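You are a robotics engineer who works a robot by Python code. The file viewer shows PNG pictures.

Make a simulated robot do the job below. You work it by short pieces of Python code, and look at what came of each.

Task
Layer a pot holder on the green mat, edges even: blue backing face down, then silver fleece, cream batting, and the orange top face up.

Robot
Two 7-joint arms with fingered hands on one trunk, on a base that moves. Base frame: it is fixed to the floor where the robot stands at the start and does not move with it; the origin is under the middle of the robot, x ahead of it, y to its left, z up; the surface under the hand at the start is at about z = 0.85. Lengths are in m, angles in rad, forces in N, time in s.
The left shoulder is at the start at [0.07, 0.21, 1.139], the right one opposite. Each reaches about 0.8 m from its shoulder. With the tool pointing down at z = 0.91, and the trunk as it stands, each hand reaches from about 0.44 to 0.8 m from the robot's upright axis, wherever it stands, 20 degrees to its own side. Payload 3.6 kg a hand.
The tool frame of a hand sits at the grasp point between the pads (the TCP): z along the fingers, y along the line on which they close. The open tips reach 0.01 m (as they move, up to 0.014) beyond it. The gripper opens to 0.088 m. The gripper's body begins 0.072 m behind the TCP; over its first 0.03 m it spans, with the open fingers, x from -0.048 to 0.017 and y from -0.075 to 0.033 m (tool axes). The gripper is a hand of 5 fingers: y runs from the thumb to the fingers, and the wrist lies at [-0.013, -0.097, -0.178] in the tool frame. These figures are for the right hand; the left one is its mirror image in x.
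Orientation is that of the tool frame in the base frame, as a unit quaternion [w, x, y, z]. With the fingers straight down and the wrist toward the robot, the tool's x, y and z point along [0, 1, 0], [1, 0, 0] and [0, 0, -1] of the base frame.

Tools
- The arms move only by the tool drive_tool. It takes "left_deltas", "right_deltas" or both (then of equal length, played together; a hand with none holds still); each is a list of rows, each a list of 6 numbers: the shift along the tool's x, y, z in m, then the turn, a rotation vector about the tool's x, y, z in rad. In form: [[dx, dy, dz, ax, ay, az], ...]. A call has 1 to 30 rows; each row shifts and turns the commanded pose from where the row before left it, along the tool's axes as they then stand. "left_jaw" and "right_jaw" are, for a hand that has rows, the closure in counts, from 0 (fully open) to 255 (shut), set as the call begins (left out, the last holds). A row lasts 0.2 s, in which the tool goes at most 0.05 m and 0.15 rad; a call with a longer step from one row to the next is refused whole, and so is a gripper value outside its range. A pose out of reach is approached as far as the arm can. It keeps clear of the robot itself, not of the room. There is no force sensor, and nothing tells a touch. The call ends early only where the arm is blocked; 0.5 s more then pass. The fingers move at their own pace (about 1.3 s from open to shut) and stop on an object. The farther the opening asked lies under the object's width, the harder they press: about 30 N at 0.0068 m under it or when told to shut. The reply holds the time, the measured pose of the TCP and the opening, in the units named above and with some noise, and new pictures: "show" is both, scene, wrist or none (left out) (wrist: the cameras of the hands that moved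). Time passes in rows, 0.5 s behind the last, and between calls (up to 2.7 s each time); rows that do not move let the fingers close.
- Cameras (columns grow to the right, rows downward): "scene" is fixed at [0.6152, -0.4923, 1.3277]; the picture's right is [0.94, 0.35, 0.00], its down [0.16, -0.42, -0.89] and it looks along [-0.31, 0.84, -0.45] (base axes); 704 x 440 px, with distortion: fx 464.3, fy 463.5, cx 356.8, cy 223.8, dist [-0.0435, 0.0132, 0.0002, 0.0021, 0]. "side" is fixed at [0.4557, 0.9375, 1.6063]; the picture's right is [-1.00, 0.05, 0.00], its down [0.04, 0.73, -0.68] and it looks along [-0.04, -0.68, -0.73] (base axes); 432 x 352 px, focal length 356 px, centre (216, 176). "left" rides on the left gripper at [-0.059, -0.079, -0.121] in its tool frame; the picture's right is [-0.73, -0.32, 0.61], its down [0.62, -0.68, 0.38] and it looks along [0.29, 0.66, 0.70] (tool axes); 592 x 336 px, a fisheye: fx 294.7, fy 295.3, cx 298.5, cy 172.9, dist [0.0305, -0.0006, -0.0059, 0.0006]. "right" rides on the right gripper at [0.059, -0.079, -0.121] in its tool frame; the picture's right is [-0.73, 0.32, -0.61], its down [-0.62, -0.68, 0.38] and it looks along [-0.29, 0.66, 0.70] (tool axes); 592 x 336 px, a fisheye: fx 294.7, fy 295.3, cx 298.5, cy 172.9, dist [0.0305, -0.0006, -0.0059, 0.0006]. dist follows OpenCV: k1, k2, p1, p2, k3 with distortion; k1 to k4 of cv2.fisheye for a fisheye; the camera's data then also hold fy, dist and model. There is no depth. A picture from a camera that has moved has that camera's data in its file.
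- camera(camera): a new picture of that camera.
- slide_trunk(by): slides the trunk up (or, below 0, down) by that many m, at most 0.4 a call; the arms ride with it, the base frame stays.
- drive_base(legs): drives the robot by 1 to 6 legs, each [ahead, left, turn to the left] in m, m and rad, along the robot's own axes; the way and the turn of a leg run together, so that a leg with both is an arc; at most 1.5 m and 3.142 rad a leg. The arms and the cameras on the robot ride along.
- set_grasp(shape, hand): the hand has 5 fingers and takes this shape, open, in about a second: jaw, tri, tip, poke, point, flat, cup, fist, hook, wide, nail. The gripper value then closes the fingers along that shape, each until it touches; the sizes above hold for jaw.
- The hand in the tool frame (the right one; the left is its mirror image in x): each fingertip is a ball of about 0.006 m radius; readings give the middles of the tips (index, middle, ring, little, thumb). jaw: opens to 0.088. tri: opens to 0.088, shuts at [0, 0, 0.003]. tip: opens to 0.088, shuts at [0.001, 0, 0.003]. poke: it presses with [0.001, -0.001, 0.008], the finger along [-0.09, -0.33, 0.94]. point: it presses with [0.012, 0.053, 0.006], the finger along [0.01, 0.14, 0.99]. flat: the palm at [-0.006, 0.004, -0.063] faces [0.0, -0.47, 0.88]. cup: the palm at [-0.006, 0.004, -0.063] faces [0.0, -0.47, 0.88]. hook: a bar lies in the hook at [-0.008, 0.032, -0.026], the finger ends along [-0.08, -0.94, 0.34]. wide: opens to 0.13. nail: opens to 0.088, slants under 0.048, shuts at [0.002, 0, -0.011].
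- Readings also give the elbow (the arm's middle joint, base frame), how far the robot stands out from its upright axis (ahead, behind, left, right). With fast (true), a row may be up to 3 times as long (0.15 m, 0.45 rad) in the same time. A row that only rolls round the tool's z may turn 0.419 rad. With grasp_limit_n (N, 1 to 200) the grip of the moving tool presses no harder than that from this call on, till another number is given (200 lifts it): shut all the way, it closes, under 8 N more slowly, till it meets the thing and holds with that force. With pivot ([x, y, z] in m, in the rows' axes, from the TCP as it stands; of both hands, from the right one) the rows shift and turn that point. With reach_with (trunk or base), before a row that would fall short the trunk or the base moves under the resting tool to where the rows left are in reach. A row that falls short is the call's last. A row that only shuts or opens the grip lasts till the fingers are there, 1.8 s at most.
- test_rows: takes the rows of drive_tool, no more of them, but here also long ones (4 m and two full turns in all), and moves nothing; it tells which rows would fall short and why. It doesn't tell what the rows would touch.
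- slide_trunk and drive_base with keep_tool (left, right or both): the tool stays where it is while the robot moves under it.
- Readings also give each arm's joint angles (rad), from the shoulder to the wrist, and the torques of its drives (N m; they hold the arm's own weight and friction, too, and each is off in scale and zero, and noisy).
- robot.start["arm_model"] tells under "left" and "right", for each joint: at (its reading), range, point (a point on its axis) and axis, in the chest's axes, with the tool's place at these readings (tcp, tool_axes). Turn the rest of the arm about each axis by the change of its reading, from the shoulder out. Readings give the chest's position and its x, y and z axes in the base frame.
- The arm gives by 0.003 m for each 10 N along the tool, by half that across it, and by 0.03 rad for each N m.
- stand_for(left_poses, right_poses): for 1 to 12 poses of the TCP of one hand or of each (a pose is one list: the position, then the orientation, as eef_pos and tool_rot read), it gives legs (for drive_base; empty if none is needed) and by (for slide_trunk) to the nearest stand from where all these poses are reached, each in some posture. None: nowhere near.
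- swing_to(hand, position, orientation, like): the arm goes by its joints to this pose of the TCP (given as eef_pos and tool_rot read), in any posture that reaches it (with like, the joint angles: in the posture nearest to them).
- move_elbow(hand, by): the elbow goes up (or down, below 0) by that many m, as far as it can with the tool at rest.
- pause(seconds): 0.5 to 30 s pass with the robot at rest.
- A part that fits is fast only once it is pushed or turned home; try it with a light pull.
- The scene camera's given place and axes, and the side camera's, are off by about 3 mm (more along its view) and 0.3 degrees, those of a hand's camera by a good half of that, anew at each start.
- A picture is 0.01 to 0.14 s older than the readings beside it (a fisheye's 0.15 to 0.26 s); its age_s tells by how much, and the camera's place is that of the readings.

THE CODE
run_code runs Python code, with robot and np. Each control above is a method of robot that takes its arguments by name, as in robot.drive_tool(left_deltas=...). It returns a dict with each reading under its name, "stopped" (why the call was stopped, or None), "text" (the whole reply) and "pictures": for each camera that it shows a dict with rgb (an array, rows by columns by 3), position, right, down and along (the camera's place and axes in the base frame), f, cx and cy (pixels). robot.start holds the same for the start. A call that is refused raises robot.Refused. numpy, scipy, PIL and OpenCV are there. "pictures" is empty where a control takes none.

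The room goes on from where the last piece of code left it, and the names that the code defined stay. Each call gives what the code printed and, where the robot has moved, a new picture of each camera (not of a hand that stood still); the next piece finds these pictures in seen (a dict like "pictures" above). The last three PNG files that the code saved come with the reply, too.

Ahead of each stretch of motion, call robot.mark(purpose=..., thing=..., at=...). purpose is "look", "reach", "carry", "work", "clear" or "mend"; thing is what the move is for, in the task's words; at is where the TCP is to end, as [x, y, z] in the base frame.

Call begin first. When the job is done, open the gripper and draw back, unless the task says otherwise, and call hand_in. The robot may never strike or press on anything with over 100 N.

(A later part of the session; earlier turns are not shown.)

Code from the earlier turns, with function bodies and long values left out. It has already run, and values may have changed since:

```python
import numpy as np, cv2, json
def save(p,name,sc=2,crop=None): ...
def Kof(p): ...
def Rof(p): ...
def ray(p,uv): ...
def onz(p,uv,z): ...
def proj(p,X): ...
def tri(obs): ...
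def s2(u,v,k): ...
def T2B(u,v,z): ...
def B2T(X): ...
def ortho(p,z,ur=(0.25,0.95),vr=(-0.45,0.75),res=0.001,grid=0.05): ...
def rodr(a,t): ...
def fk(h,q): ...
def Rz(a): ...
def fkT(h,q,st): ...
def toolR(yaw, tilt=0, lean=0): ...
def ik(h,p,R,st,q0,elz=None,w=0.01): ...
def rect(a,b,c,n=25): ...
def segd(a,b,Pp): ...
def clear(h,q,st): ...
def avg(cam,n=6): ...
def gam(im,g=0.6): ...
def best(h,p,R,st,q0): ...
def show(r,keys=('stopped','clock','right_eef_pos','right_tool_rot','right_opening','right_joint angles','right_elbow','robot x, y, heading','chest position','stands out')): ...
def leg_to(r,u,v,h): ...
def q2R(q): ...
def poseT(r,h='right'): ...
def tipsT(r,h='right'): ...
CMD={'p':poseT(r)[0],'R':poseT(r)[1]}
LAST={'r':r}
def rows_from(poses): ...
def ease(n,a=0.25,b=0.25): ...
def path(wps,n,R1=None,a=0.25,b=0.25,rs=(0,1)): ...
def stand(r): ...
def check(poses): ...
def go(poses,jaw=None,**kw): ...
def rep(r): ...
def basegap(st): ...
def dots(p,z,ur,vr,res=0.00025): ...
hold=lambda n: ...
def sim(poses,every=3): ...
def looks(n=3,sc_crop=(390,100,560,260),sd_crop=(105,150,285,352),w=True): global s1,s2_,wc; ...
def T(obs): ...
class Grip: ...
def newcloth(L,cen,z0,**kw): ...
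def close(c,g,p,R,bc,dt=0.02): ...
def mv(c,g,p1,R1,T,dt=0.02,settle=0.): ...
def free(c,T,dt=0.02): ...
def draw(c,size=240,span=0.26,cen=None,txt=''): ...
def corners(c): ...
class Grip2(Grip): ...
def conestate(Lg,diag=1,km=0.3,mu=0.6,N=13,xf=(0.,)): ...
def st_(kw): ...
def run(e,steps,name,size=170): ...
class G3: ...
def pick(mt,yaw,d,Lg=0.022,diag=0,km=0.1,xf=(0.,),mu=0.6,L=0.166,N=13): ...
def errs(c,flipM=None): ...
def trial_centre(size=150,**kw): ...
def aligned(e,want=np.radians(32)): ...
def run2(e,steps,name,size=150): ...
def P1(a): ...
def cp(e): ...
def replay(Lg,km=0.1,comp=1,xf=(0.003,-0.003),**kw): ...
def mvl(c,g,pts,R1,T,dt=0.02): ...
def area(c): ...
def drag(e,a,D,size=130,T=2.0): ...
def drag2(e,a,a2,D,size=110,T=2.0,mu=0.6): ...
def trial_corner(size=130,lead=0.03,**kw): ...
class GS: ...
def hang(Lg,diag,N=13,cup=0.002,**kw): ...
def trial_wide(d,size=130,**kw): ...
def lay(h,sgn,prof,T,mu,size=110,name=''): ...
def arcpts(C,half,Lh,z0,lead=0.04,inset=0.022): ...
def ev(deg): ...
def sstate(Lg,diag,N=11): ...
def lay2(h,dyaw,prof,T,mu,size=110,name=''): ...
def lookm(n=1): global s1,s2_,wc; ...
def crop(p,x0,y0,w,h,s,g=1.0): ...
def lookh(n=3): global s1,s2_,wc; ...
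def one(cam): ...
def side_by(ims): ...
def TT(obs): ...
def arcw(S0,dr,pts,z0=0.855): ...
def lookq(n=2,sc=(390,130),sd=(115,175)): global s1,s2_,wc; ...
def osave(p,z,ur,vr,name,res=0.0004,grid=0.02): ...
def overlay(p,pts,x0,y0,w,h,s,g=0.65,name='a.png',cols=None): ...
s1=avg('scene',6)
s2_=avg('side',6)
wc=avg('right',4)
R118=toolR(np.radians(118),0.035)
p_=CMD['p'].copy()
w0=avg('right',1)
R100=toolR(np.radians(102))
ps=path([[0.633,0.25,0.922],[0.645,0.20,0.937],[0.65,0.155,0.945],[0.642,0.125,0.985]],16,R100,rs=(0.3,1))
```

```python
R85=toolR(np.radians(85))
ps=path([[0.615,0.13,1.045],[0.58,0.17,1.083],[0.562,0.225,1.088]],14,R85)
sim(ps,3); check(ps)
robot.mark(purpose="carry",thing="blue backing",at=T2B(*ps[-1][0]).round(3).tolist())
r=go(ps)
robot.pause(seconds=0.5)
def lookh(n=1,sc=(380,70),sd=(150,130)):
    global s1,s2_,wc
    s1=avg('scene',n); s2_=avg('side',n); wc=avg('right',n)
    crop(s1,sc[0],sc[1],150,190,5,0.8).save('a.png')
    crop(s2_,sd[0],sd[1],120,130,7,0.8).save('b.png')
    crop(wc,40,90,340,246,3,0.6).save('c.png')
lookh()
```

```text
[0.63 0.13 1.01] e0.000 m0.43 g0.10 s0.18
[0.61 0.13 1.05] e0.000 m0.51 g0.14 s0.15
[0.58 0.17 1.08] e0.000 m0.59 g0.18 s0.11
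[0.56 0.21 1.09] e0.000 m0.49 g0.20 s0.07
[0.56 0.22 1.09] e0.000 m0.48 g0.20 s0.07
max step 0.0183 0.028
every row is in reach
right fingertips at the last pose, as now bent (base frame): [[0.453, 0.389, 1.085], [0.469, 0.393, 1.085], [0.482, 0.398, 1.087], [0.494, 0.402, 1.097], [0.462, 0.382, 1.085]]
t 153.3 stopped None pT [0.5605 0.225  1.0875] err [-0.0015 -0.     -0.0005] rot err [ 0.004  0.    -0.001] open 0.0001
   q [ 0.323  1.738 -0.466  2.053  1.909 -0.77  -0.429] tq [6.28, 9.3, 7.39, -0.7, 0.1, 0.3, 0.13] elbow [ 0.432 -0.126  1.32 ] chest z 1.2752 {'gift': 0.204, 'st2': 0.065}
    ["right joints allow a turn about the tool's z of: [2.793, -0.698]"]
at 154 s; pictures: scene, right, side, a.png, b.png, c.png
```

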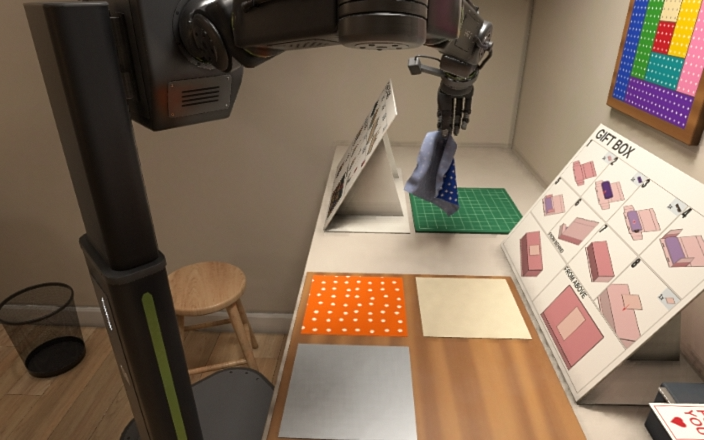

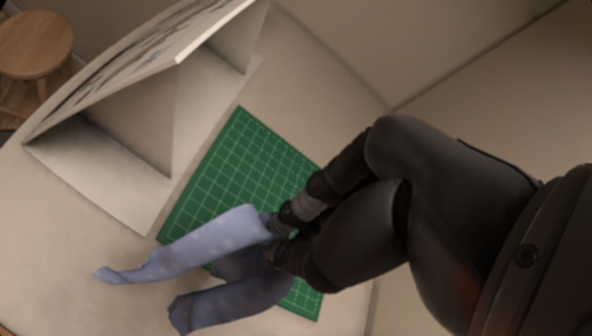

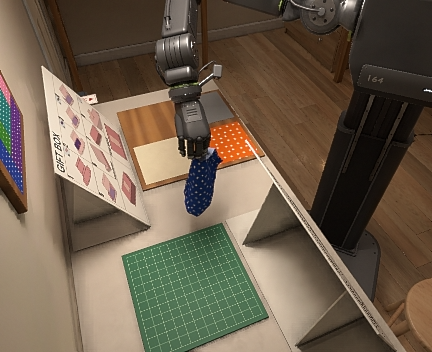

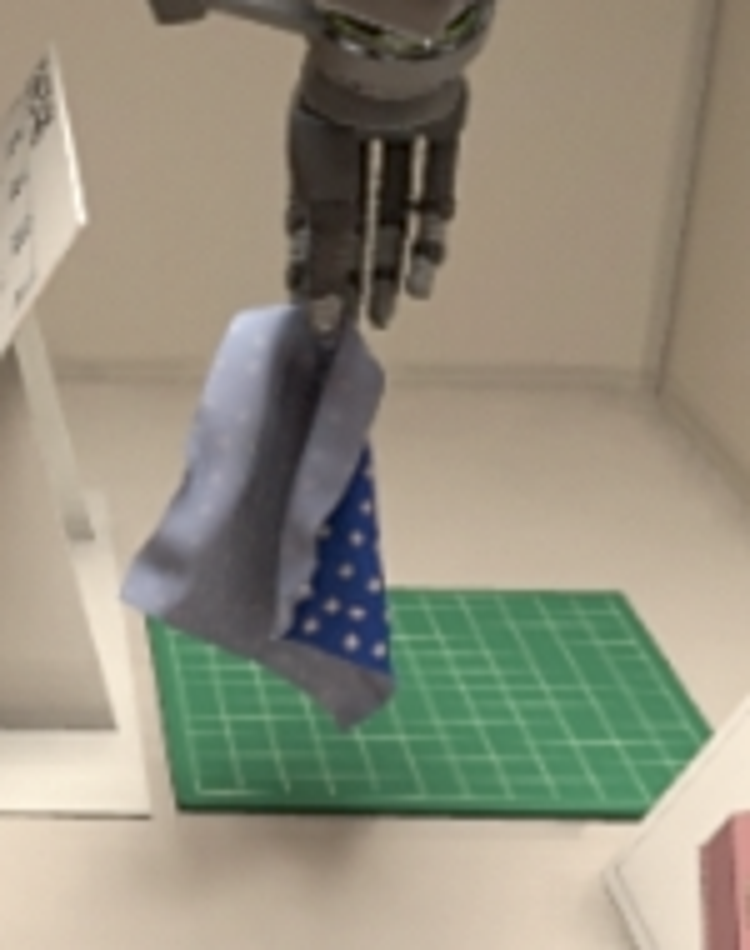

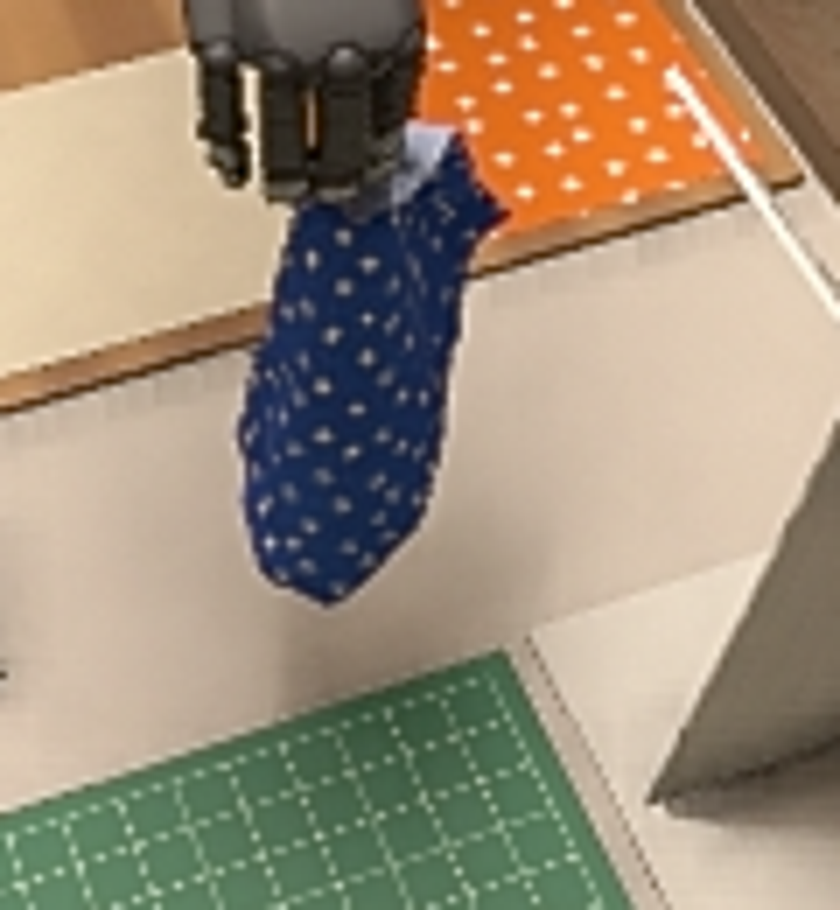

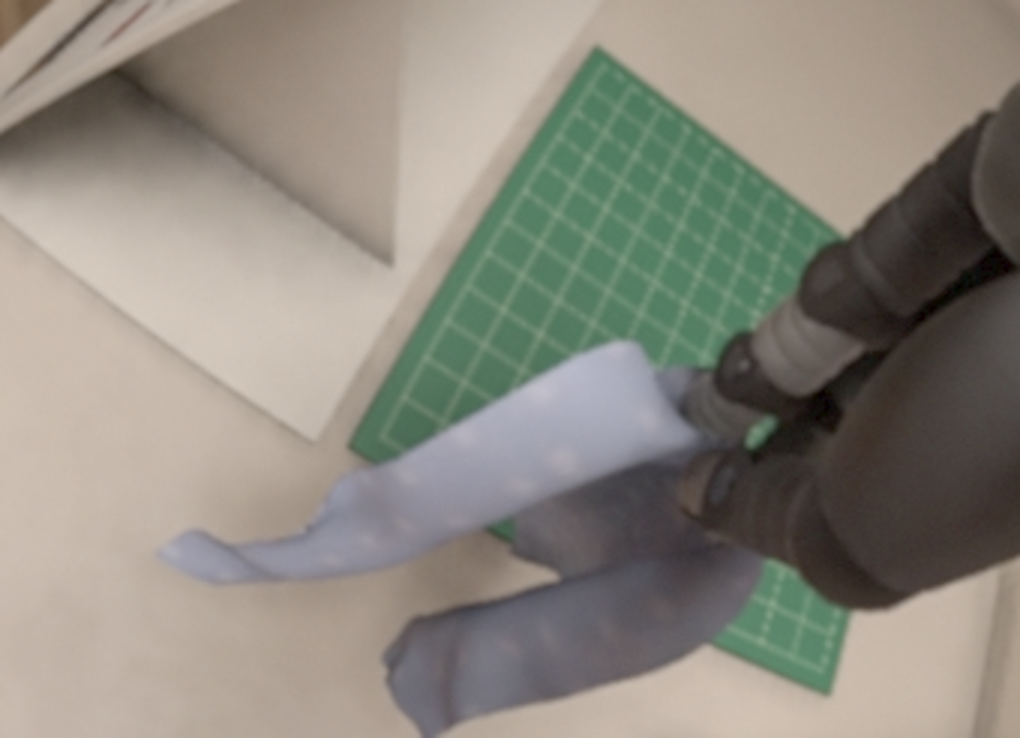

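```python
pin=np.array([0.5605,0.225,1.0845])
XA=TT([(s1,(404,189.4)),(wc,(93.3,274)),(s2_,(222.9,160.3))])
XC=TT([(s1,(435,198)),(wc,(169,311.7))])
XD=TT([(s1,(449.6,216)),(wc,(210.7,273))])
TT([(s1,(449.6,216)),(s2_,(196.9,216))])
TT([(s1,(459,207)),(s2_,(187,212))])
for X in (XA,XC,XD):
    d=X-pin; print(d.round(3), np.degrees(np.arctan2(d[1],d[0])).round(0), np.hypot(*d[:2]).round(3))
s1=avg('scene',1); s2_=avg('side',1); wc=avg('right',1)
crop(s1,380,70,150,190,5,0.8).save('a.png');crop(s2_,150,130,120,130,7,0.8).save('b.png');crop(wc,40,90,340,246,3,0.6).save('c.png')
```

```text
[0.487 0.167 0.987] [0.0022, 0.0014, 0.003] d from pinch 0.135
[0.55  0.17  0.969] [0.0001, 0.0001] d from pinch 0.128
[0.592 0.234 0.9  ] [0.002, 0.002] d from pinch 0.187
[0.588 0.24  0.898] [0.0064, 0.0064] d from pinch 0.189
[0.608 0.236 0.921] [0.0036, 0.0036] d from pinch 0.171
[-0.074 -0.058 -0.098] -142.0 0.094
[-0.01  -0.055 -0.116] -101.0 0.056
[ 0.031  0.009 -0.184] 16.0 0.033
at 154 s; pictures: a.png, b.png, c.png
```

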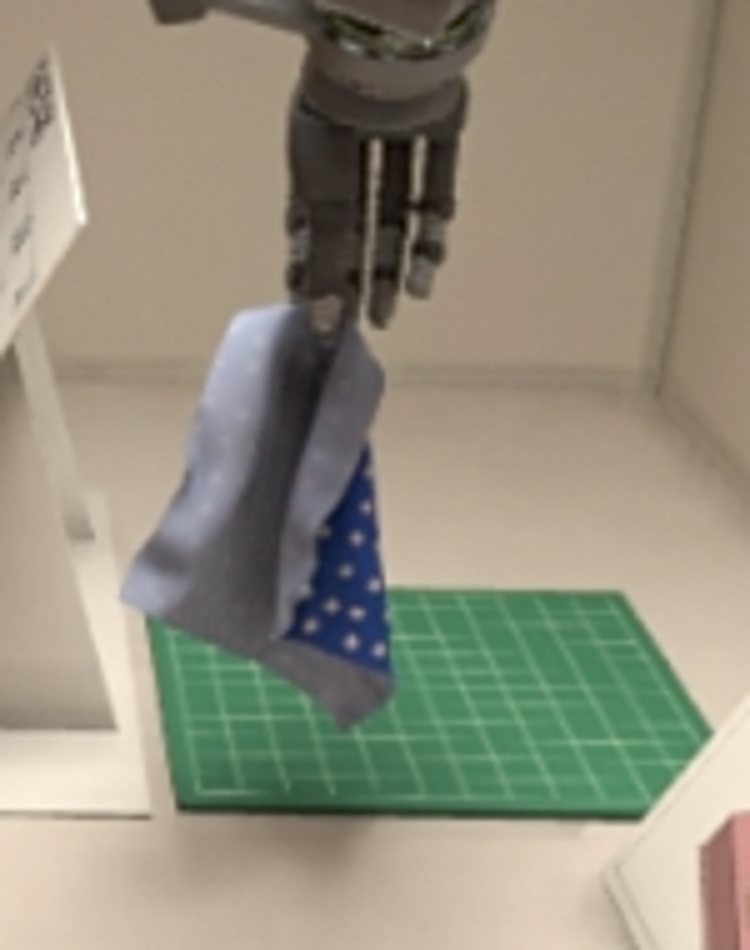

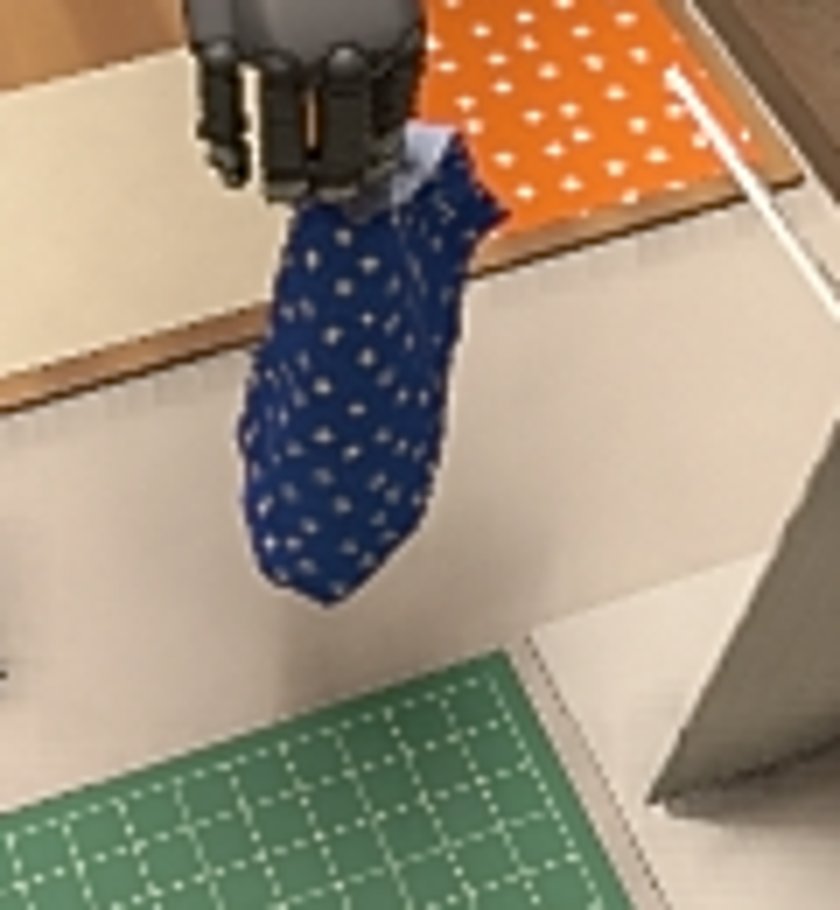

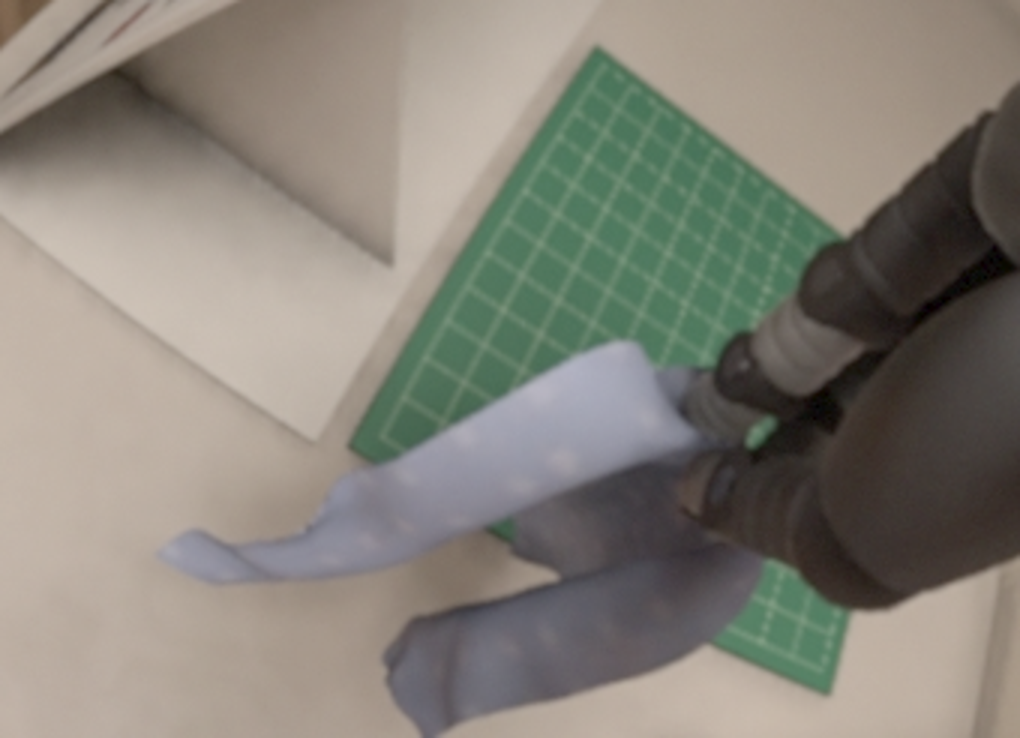

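```python
R89=toolR(np.radians(89))
T0=np.array([0.572,0.264]); d54=ev(54)[:2]
def W(x,h,lat=0,T0=T0,d=d54,z0=0.857): return np.r_[T0+d*x+np.array([-d[1],d[0]])*lat,z0+h]
ps=path([[0.552,0.24,1.062],[0.556,0.255,1.042],W(0.015,0.175),W(0.055,0.155),W(0.10,0.135)],14,R89,rs=(0,0.4))
sim(ps,2); check(ps)
```

```text
[0.56 0.23 1.08] e0.000 m0.47 g0.20 s0.07
[0.55 0.24 1.06] e0.000 m0.48 g0.20 s0.05
[0.57 0.27 1.04] e0.000 m0.44 g0.18 s0.05
[0.59 0.29 1.02] e0.000 m0.39 g0.17 s0.04
[0.61 0.32 1.01] e0.000 m0.40 g0.16 s0.05
[0.63 0.34 1.  ] e0.000 m0.40 g0.15 s0.06
[0.63 0.34 0.99] e0.000 m0.40 g0.15 s0.07
max step 0.0177 0.017
every row is in reach
right fingertips at the last pose, as now bent (base frame): [[0.48, 0.524, 0.989], [0.496, 0.529, 0.989], [0.508, 0.535, 0.991], [0.52, 0.54, 1.001], [0.49, 0.518, 0.989]]
at 154 s; pictures: scene, side
```

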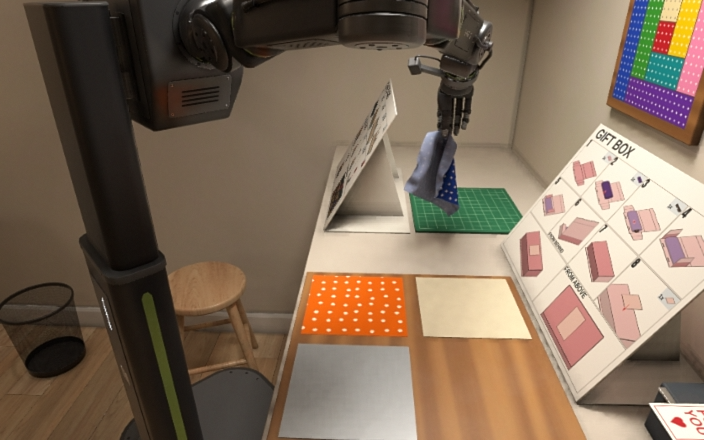

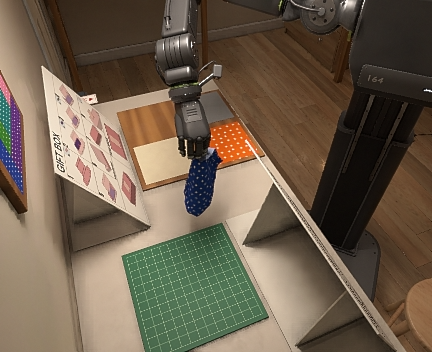

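```python
ps=path([[0.548,0.238,1.062],[0.548,0.251,1.042],W(0.015,0.177),W(0.055,0.158),W(0.10,0.135)],14,R89,rs=(0,0.4))
sim(ps,2)
robot.mark(purpose="carry",thing="blue backing",at=T2B(*W(0.19,0.012)).round(3).tolist())
r=go(ps)
lookq(1,sc=(390,120),sd=(125,185))
```

```text
[0.56 0.23 1.08] e0.000 m0.46 g0.20 s0.06
[0.55 0.24 1.05] e0.000 m0.46 g0.20 s0.05
[0.56 0.26 1.04] e0.000 m0.46 g0.18 s0.05
[0.59 0.29 1.03] e0.000 m0.39 g0.17 s0.05
[0.61 0.31 1.01] e0.000 m0.39 g0.16 s0.05
[0.63 0.34 1.  ] e0.000 m0.40 g0.15 s0.06
[0.63 0.34 0.99] e0.000 m0.40 g0.15 s0.07
t 157.7 stopped None pT [0.6298 0.3434 0.9923] err [-0.0009 -0.0015  0.0003] rot err [ 0.002  0.    -0.002] open 0.0001
   q [ 0.663  0.949 -0.567  1.517  1.401 -1.159 -0.55 ] tq [13.61, 6.07, 6.36, 1.5, 0.17, 0.31, 0.08] elbow [0.471 0.006 1.14 ] chest z 1.2748 {'gift': 0.152, 'st2': 0.063}
    ["right joints allow a turn about the tool's z of: [1.222, -0.698]"]
at 158 s; pictures: scene, right, side, a.png, b.png, c.png
```

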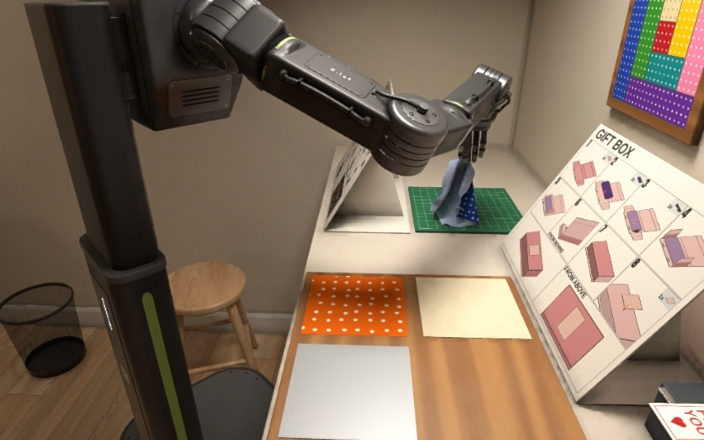

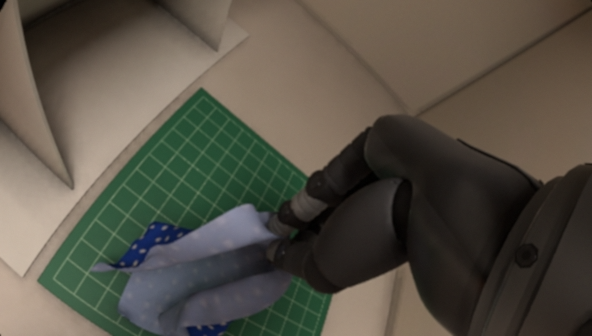

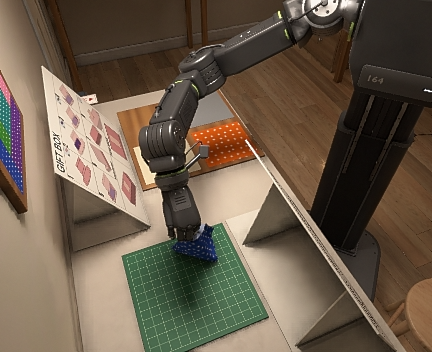

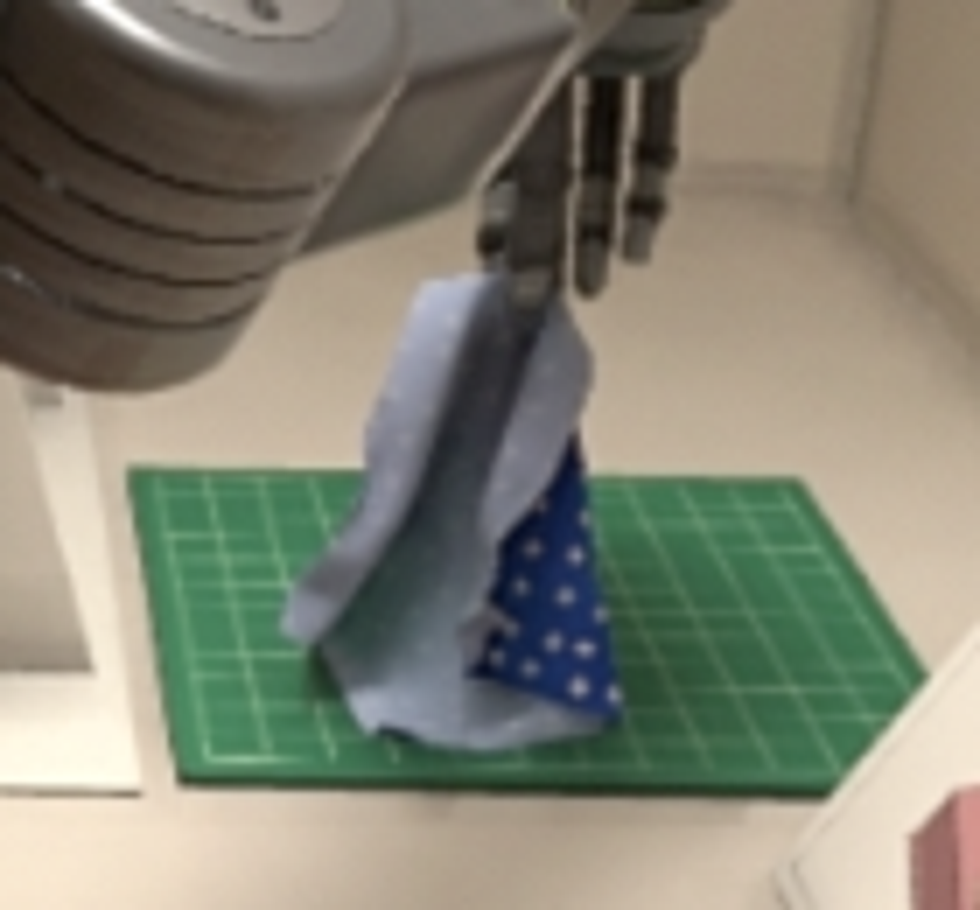

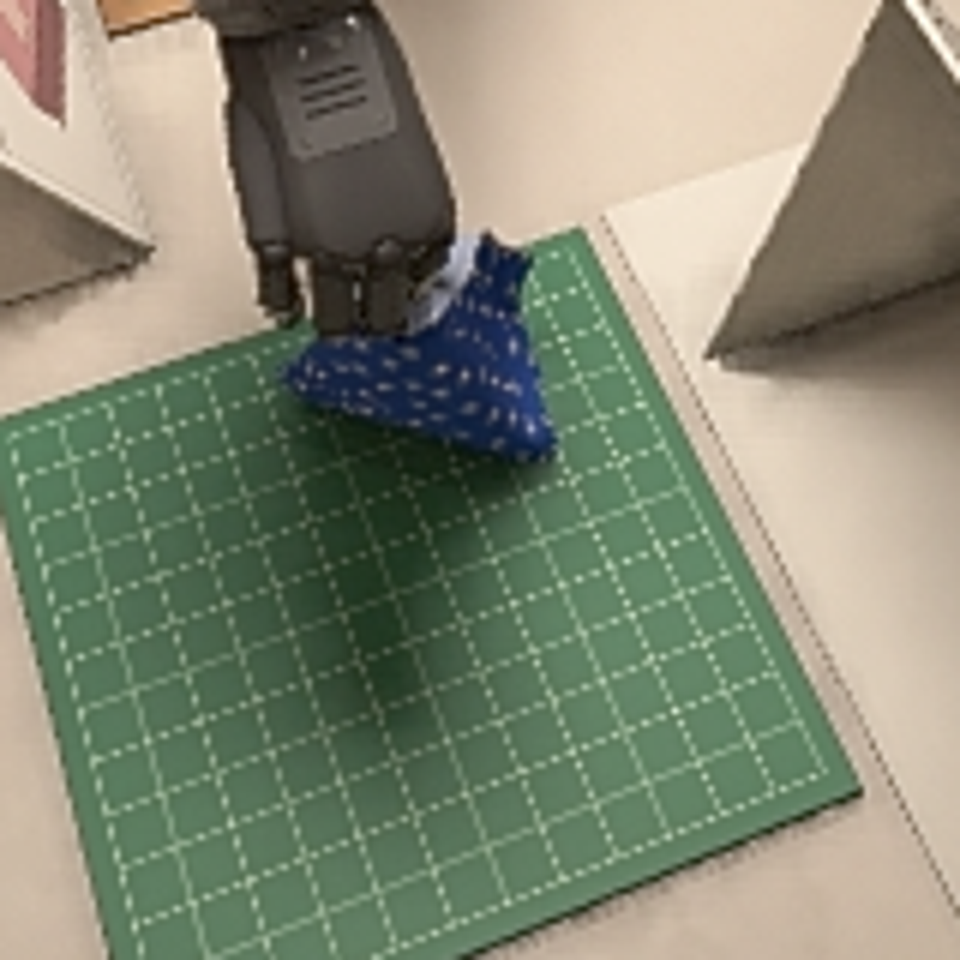

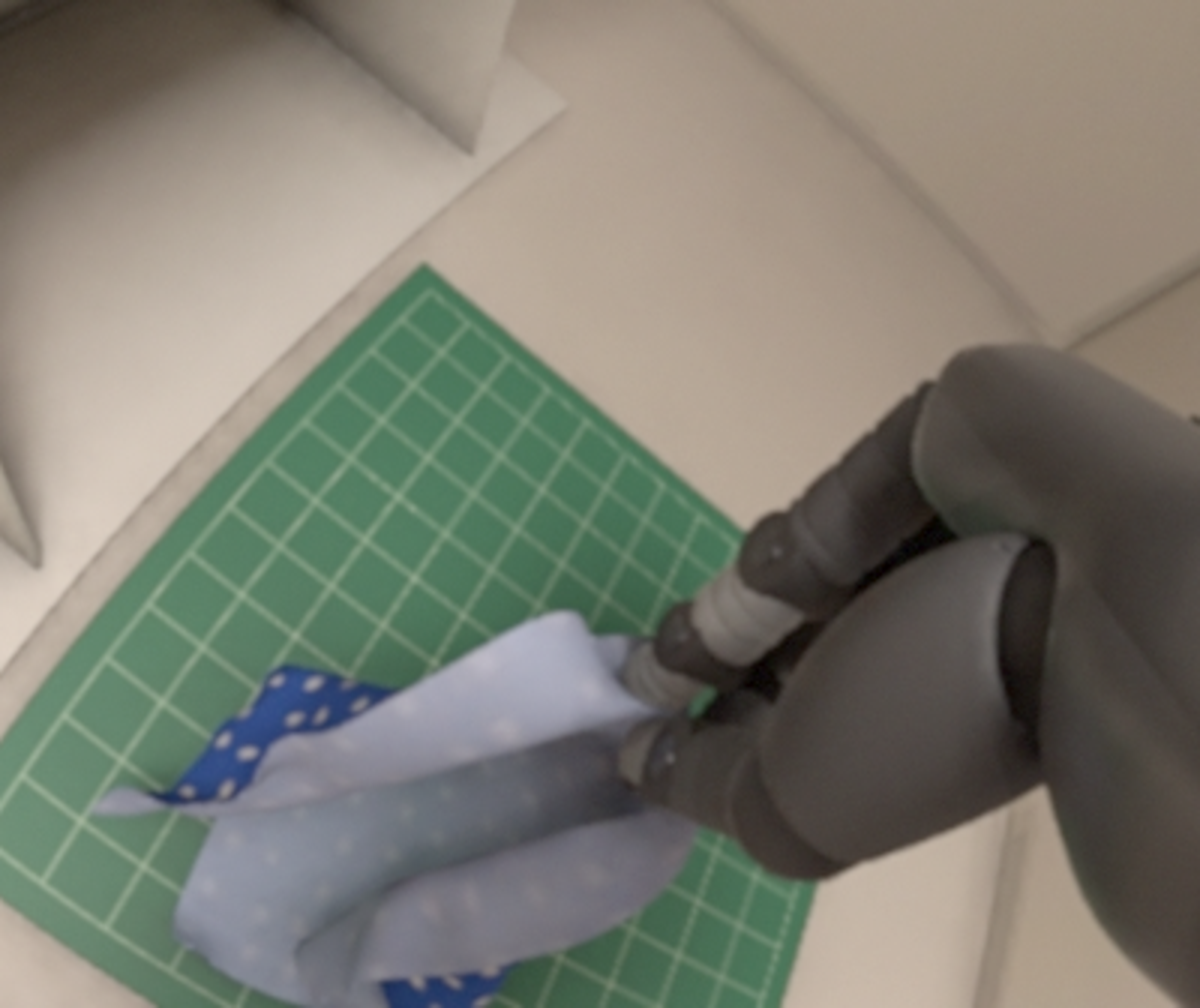

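```python
R54=toolR(np.radians(52))
ps=path([W(0.135,0.125,0.004),W(0.165,0.095,0.006),W(0.19,0.05,0.003),W(0.196,0.014)],15,R54,rs=(0,0.5))
sim(ps,2); check(ps)
r=go(ps)
lookq(2,sc=(390,130),sd=(115,200))
```

```text
[0.63 0.35 0.99] e0.000 m0.39 g0.15 s0.07
[0.65 0.37 0.98] e0.000 m0.43 g0.16 s0.07
[0.66 0.39 0.97] e0.000 m0.45 g0.16 s0.06
[0.67 0.41 0.94] e0.000 m0.46 g0.17 s0.04
[0.68 0.42 0.92] e0.000 m0.53 g0.16 s0.04
[0.68 0.42 0.89] e0.000 m0.60 g0.15 s0.04
[0.69 0.42 0.87] e0.000 m0.64 g0.14 s0.03
[0.69 0.42 0.87] e0.000 m0.65 g0.14 s0.03
max step 0.015 0.115
every row is in reach
right fingertips at the last pose, as now bent (base frame): [[0.507, 0.62, 0.868], [0.522, 0.615, 0.868], [0.536, 0.612, 0.87], [0.549, 0.609, 0.88], [0.511, 0.609, 0.868]]
t 161.1 stopped None pT [0.6868 0.4234 0.8707] err [-0.0004  0.0008 -0.0003] rot err [ 0.003 -0.007 -0.003] open 0.0001
   q [ 0.733  0.576 -0.686  1.054  0.778 -0.845  0.08 ] tq [15.44, 3.43, 4.44, 2.15, -0.06, 0.36, 0.07] elbow [0.452 0.112 1.091] chest z 1.2748 {'gift': 0.147, 'st2': 0.032}
    ["right joints allow a turn about the tool's z of: [1.571, -0.698]"]
at 161 s; pictures: scene, right, side, a.png, b.png, c.png
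```

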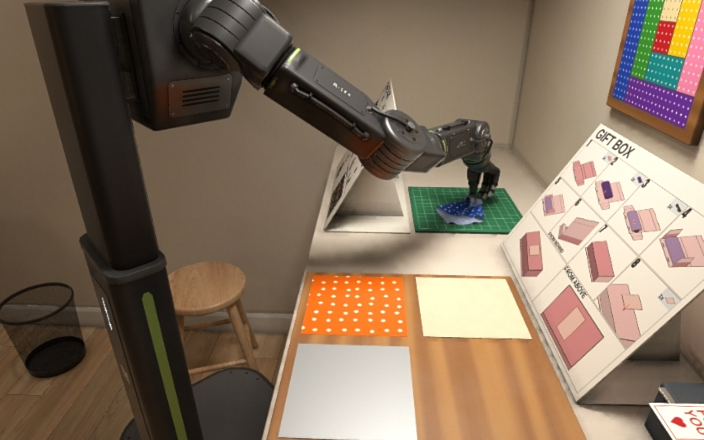

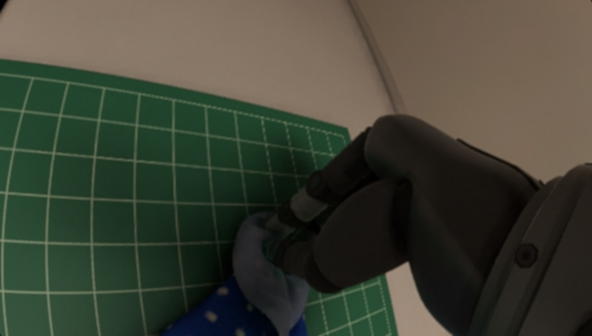

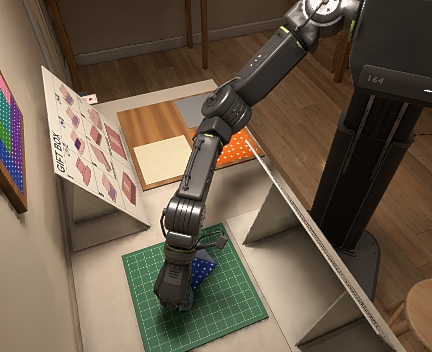

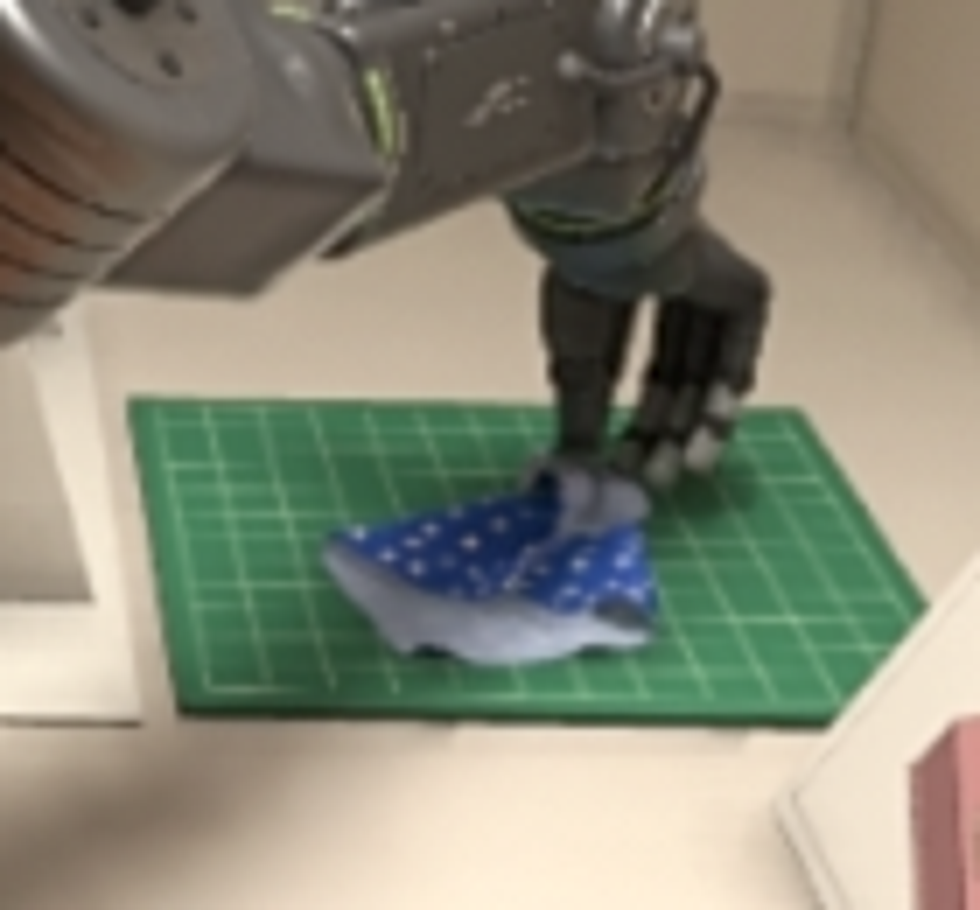

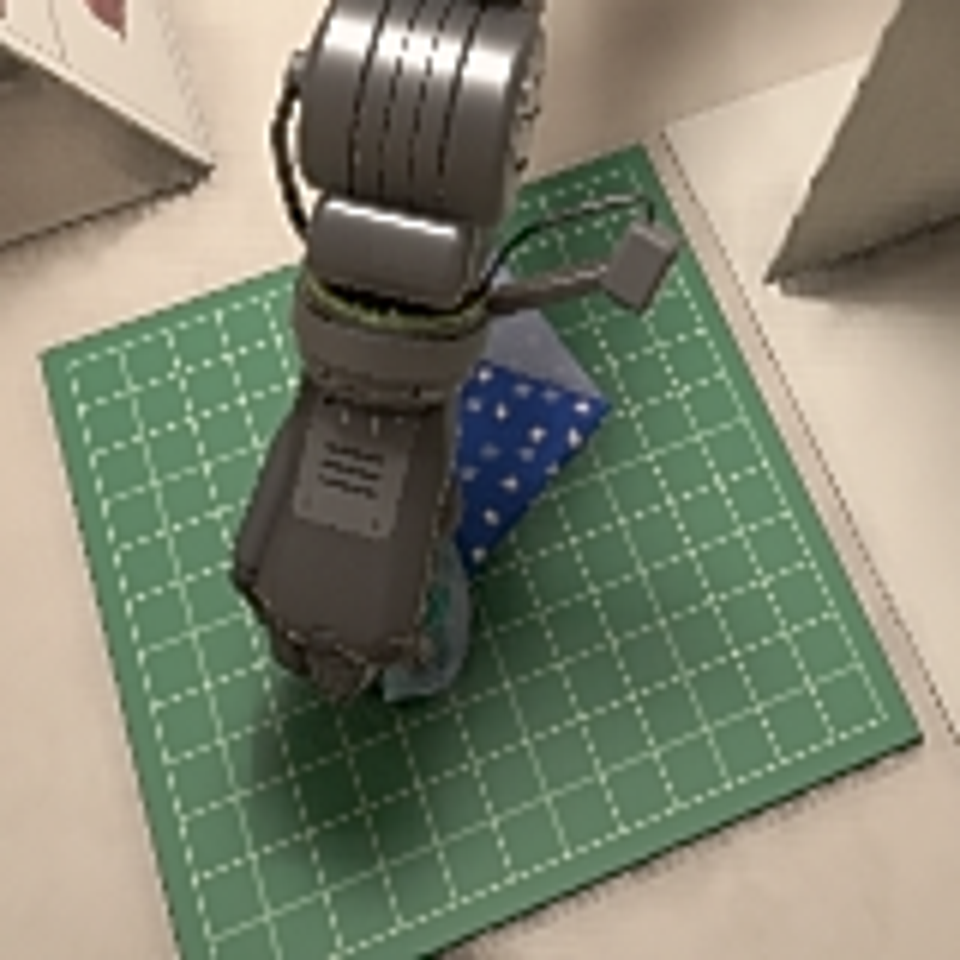

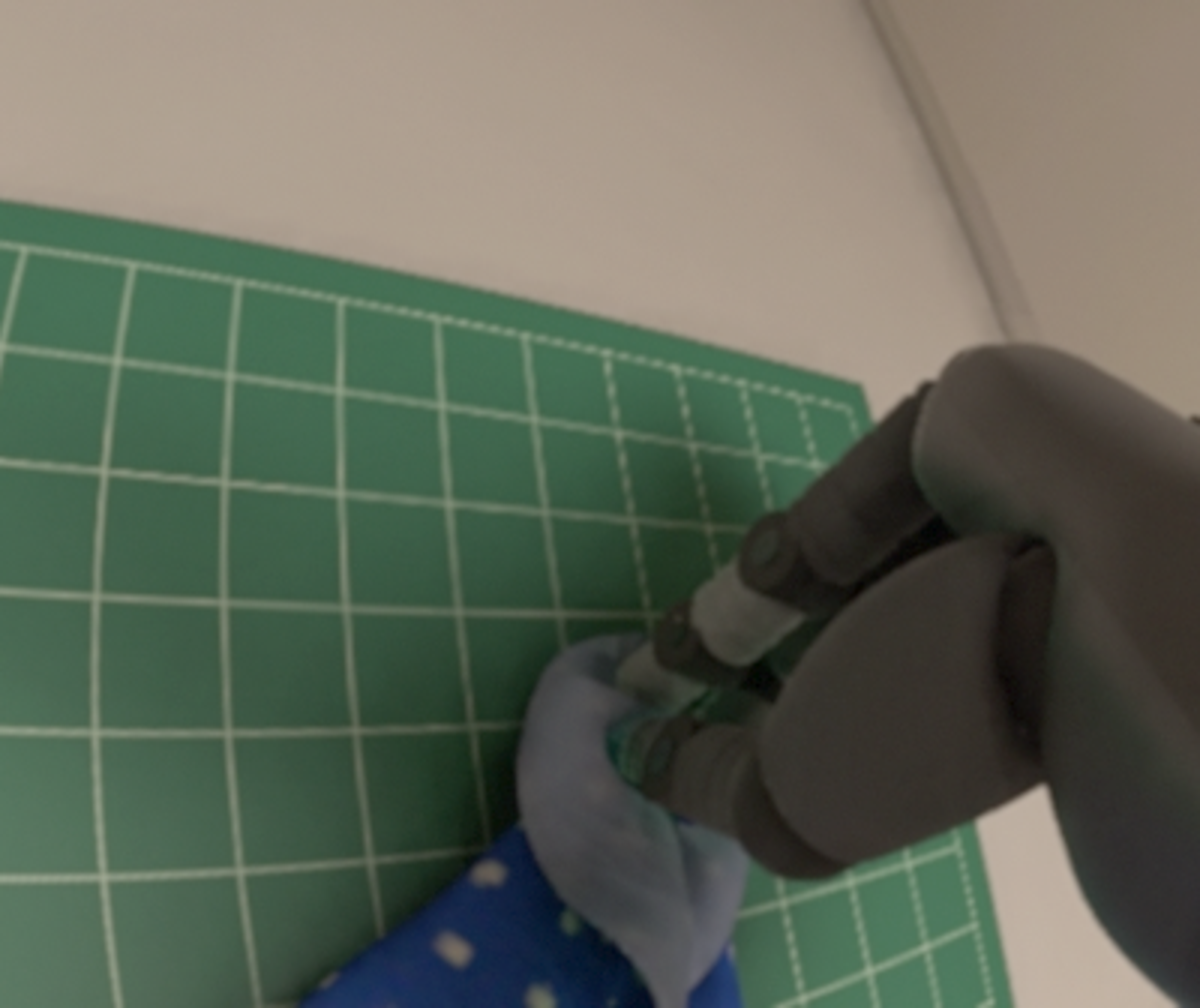

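```python
p0=CMD['p'].copy()
for yaw,tl in ((52,0.02),(58,0.02),(64,0.02)):
    Rg=toolR(np.radians(yaw),tl)
    ps=path([np.r_[p0[:2],0.8635],np.r_[p0[:2]+ev(54)[:2]*0.019,0.8635]],5,Rg)
    print(yaw); sim(ps,5)
print(stand(LAST['r']), basegap(stand(LAST['r'])))
osave(s2_,0.857,(0.50,0.80),(0.23,0.53),'a.png')
osave(s1,0.857,(0.50,0.80),(0.23,0.53),'b.png')
```

```text
52
[0.7  0.44 0.86] e0.000 m0.64 g0.14 s0.01
58
[0.7  0.44 0.86] e0.000 m0.64 g0.14 s0.01
64
[0.7  0.44 0.86] e0.000 m0.62 g0.13 s0.01
(np.float64(0.008126013655635951), np.float64(0.18432516893270007), np.float64(0.7776234298770605), 1.2748) (array([0.034, 0.097, 0.049]), np.float64(0.303))
at 161 s; pictures: a.png, b.png
```

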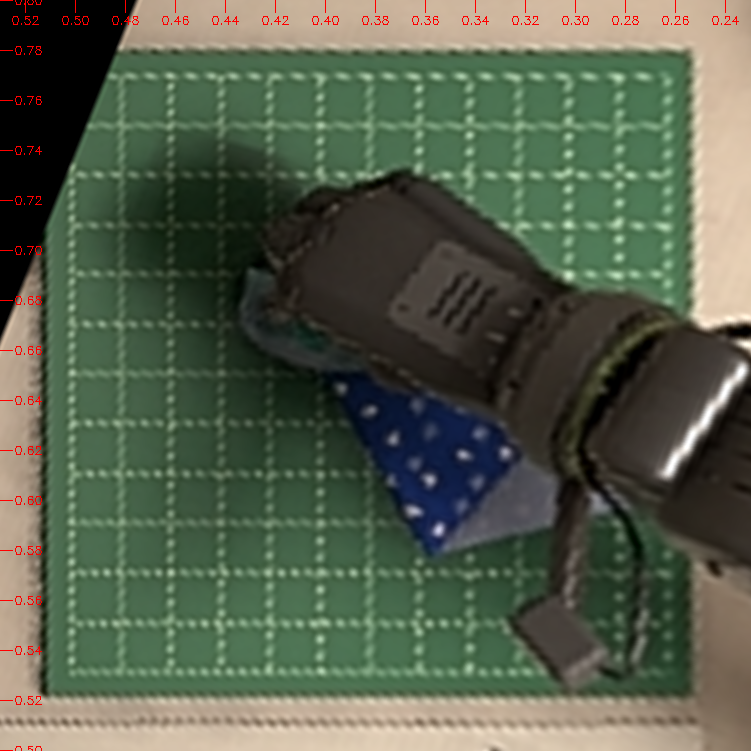

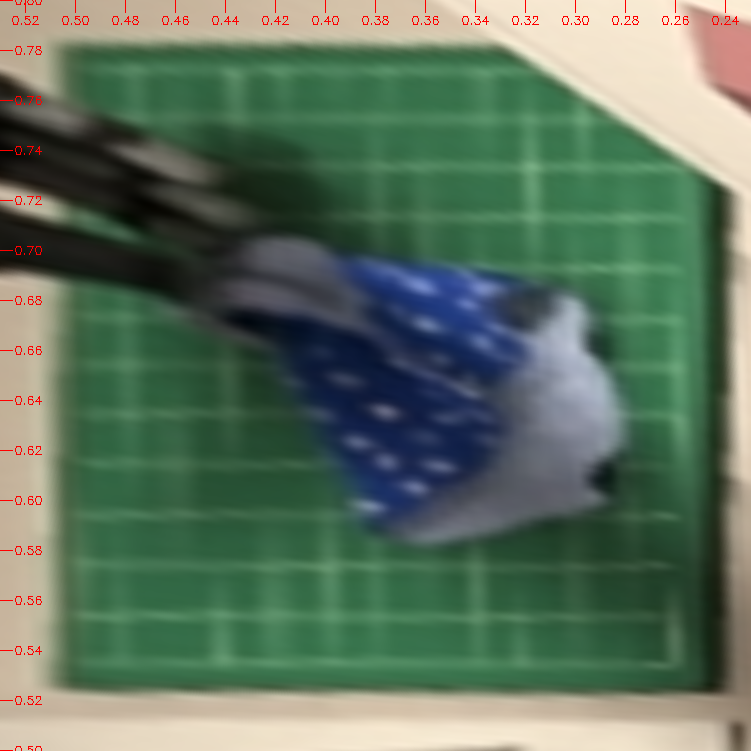

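```python
R54=toolR(np.radians(54),0.03)
p1=np.r_[p0[:2]+np.array([-0.001,-0.001]),0.8638]
robot.mark(purpose="clear",thing="blue backing",at=T2B(0.675,0.385,0.965).round(3).tolist())
r=go(path([p1],2,R54))
p2=np.r_[p1[:2]+np.array([-0.003,-0.001]),0.8634]
r=go(path([p2],5,R54),jaw=138)
R75=toolR(np.radians(72))
ps=path([p2+np.array([0,0,0.04]),[0.675,0.385,0.965]],7,R75,rs=(0.3,1)); sim(ps,3)
r=go(ps)
lookq(3,sc=(390,130),sd=(115,200))
```

```text
t 162.1 stopped None pT [0.6861 0.4208 0.8666] err [-0.0001 -0.0007  0.0028] rot err [-0.003 -0.003  0.001] open 0.0001
   q [ 0.712  0.583 -0.679  1.052  0.812 -0.794  0.024] tq [10.61, 2.35, 1.23, 1.01, 0.12, -0.32, 0.1] elbow [0.451 0.104 1.091] chest z 1.2762 {'gift': 0.141, 'st2': 0.036}
    ["right joints allow a turn about the tool's z of: [1.571, -0.698]"]
t 164.2 stopped None pT [0.6839 0.4197 0.8668] err [ 0.0007 -0.0009  0.0034] rot err [ 0.004 -0.     0.001] open 0.0422
   q [ 0.71   0.586 -0.679  1.065  0.808 -0.803  0.033] tq [9.12, 3.75, 1.5, 0.89, 0.05, -0.28, 0.07] elbow [0.45  0.104 1.088] chest z 1.2761 {'gift': 0.143, 'st2': 0.036}
    ["right joints allow a turn about the tool's z of: [1.571, -0.698]"]
[0.68 0.42 0.91] e0.000 m0.51 g0.15 s0.04
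[0.68 0.39 0.96] e0.000 m0.40 g0.14 s0.07
[0.68 0.38 0.97] e0.000 m0.40 g0.14 s0.07
t 166.1 stopped None pT [0.6732 0.3851 0.9642] err [-0.0018  0.0001 -0.0008] rot err [-0.002 -0.004  0.002] open 0.041
   q [ 0.75   0.789 -0.618  1.314  1.145 -1.059 -0.298] tq [15.55, 5.74, 6.2, 1.8, 0.16, 0.28, 0.09] elbow [0.475 0.058 1.125] chest z 1.2764 {'gift': 0.146, 'st2': 0.07}
    ["right joints allow a turn about the tool's z of: [1.047, -0.873]"]
at 166 s; pictures: scene, right, side, a.png, b.png, c.png
```

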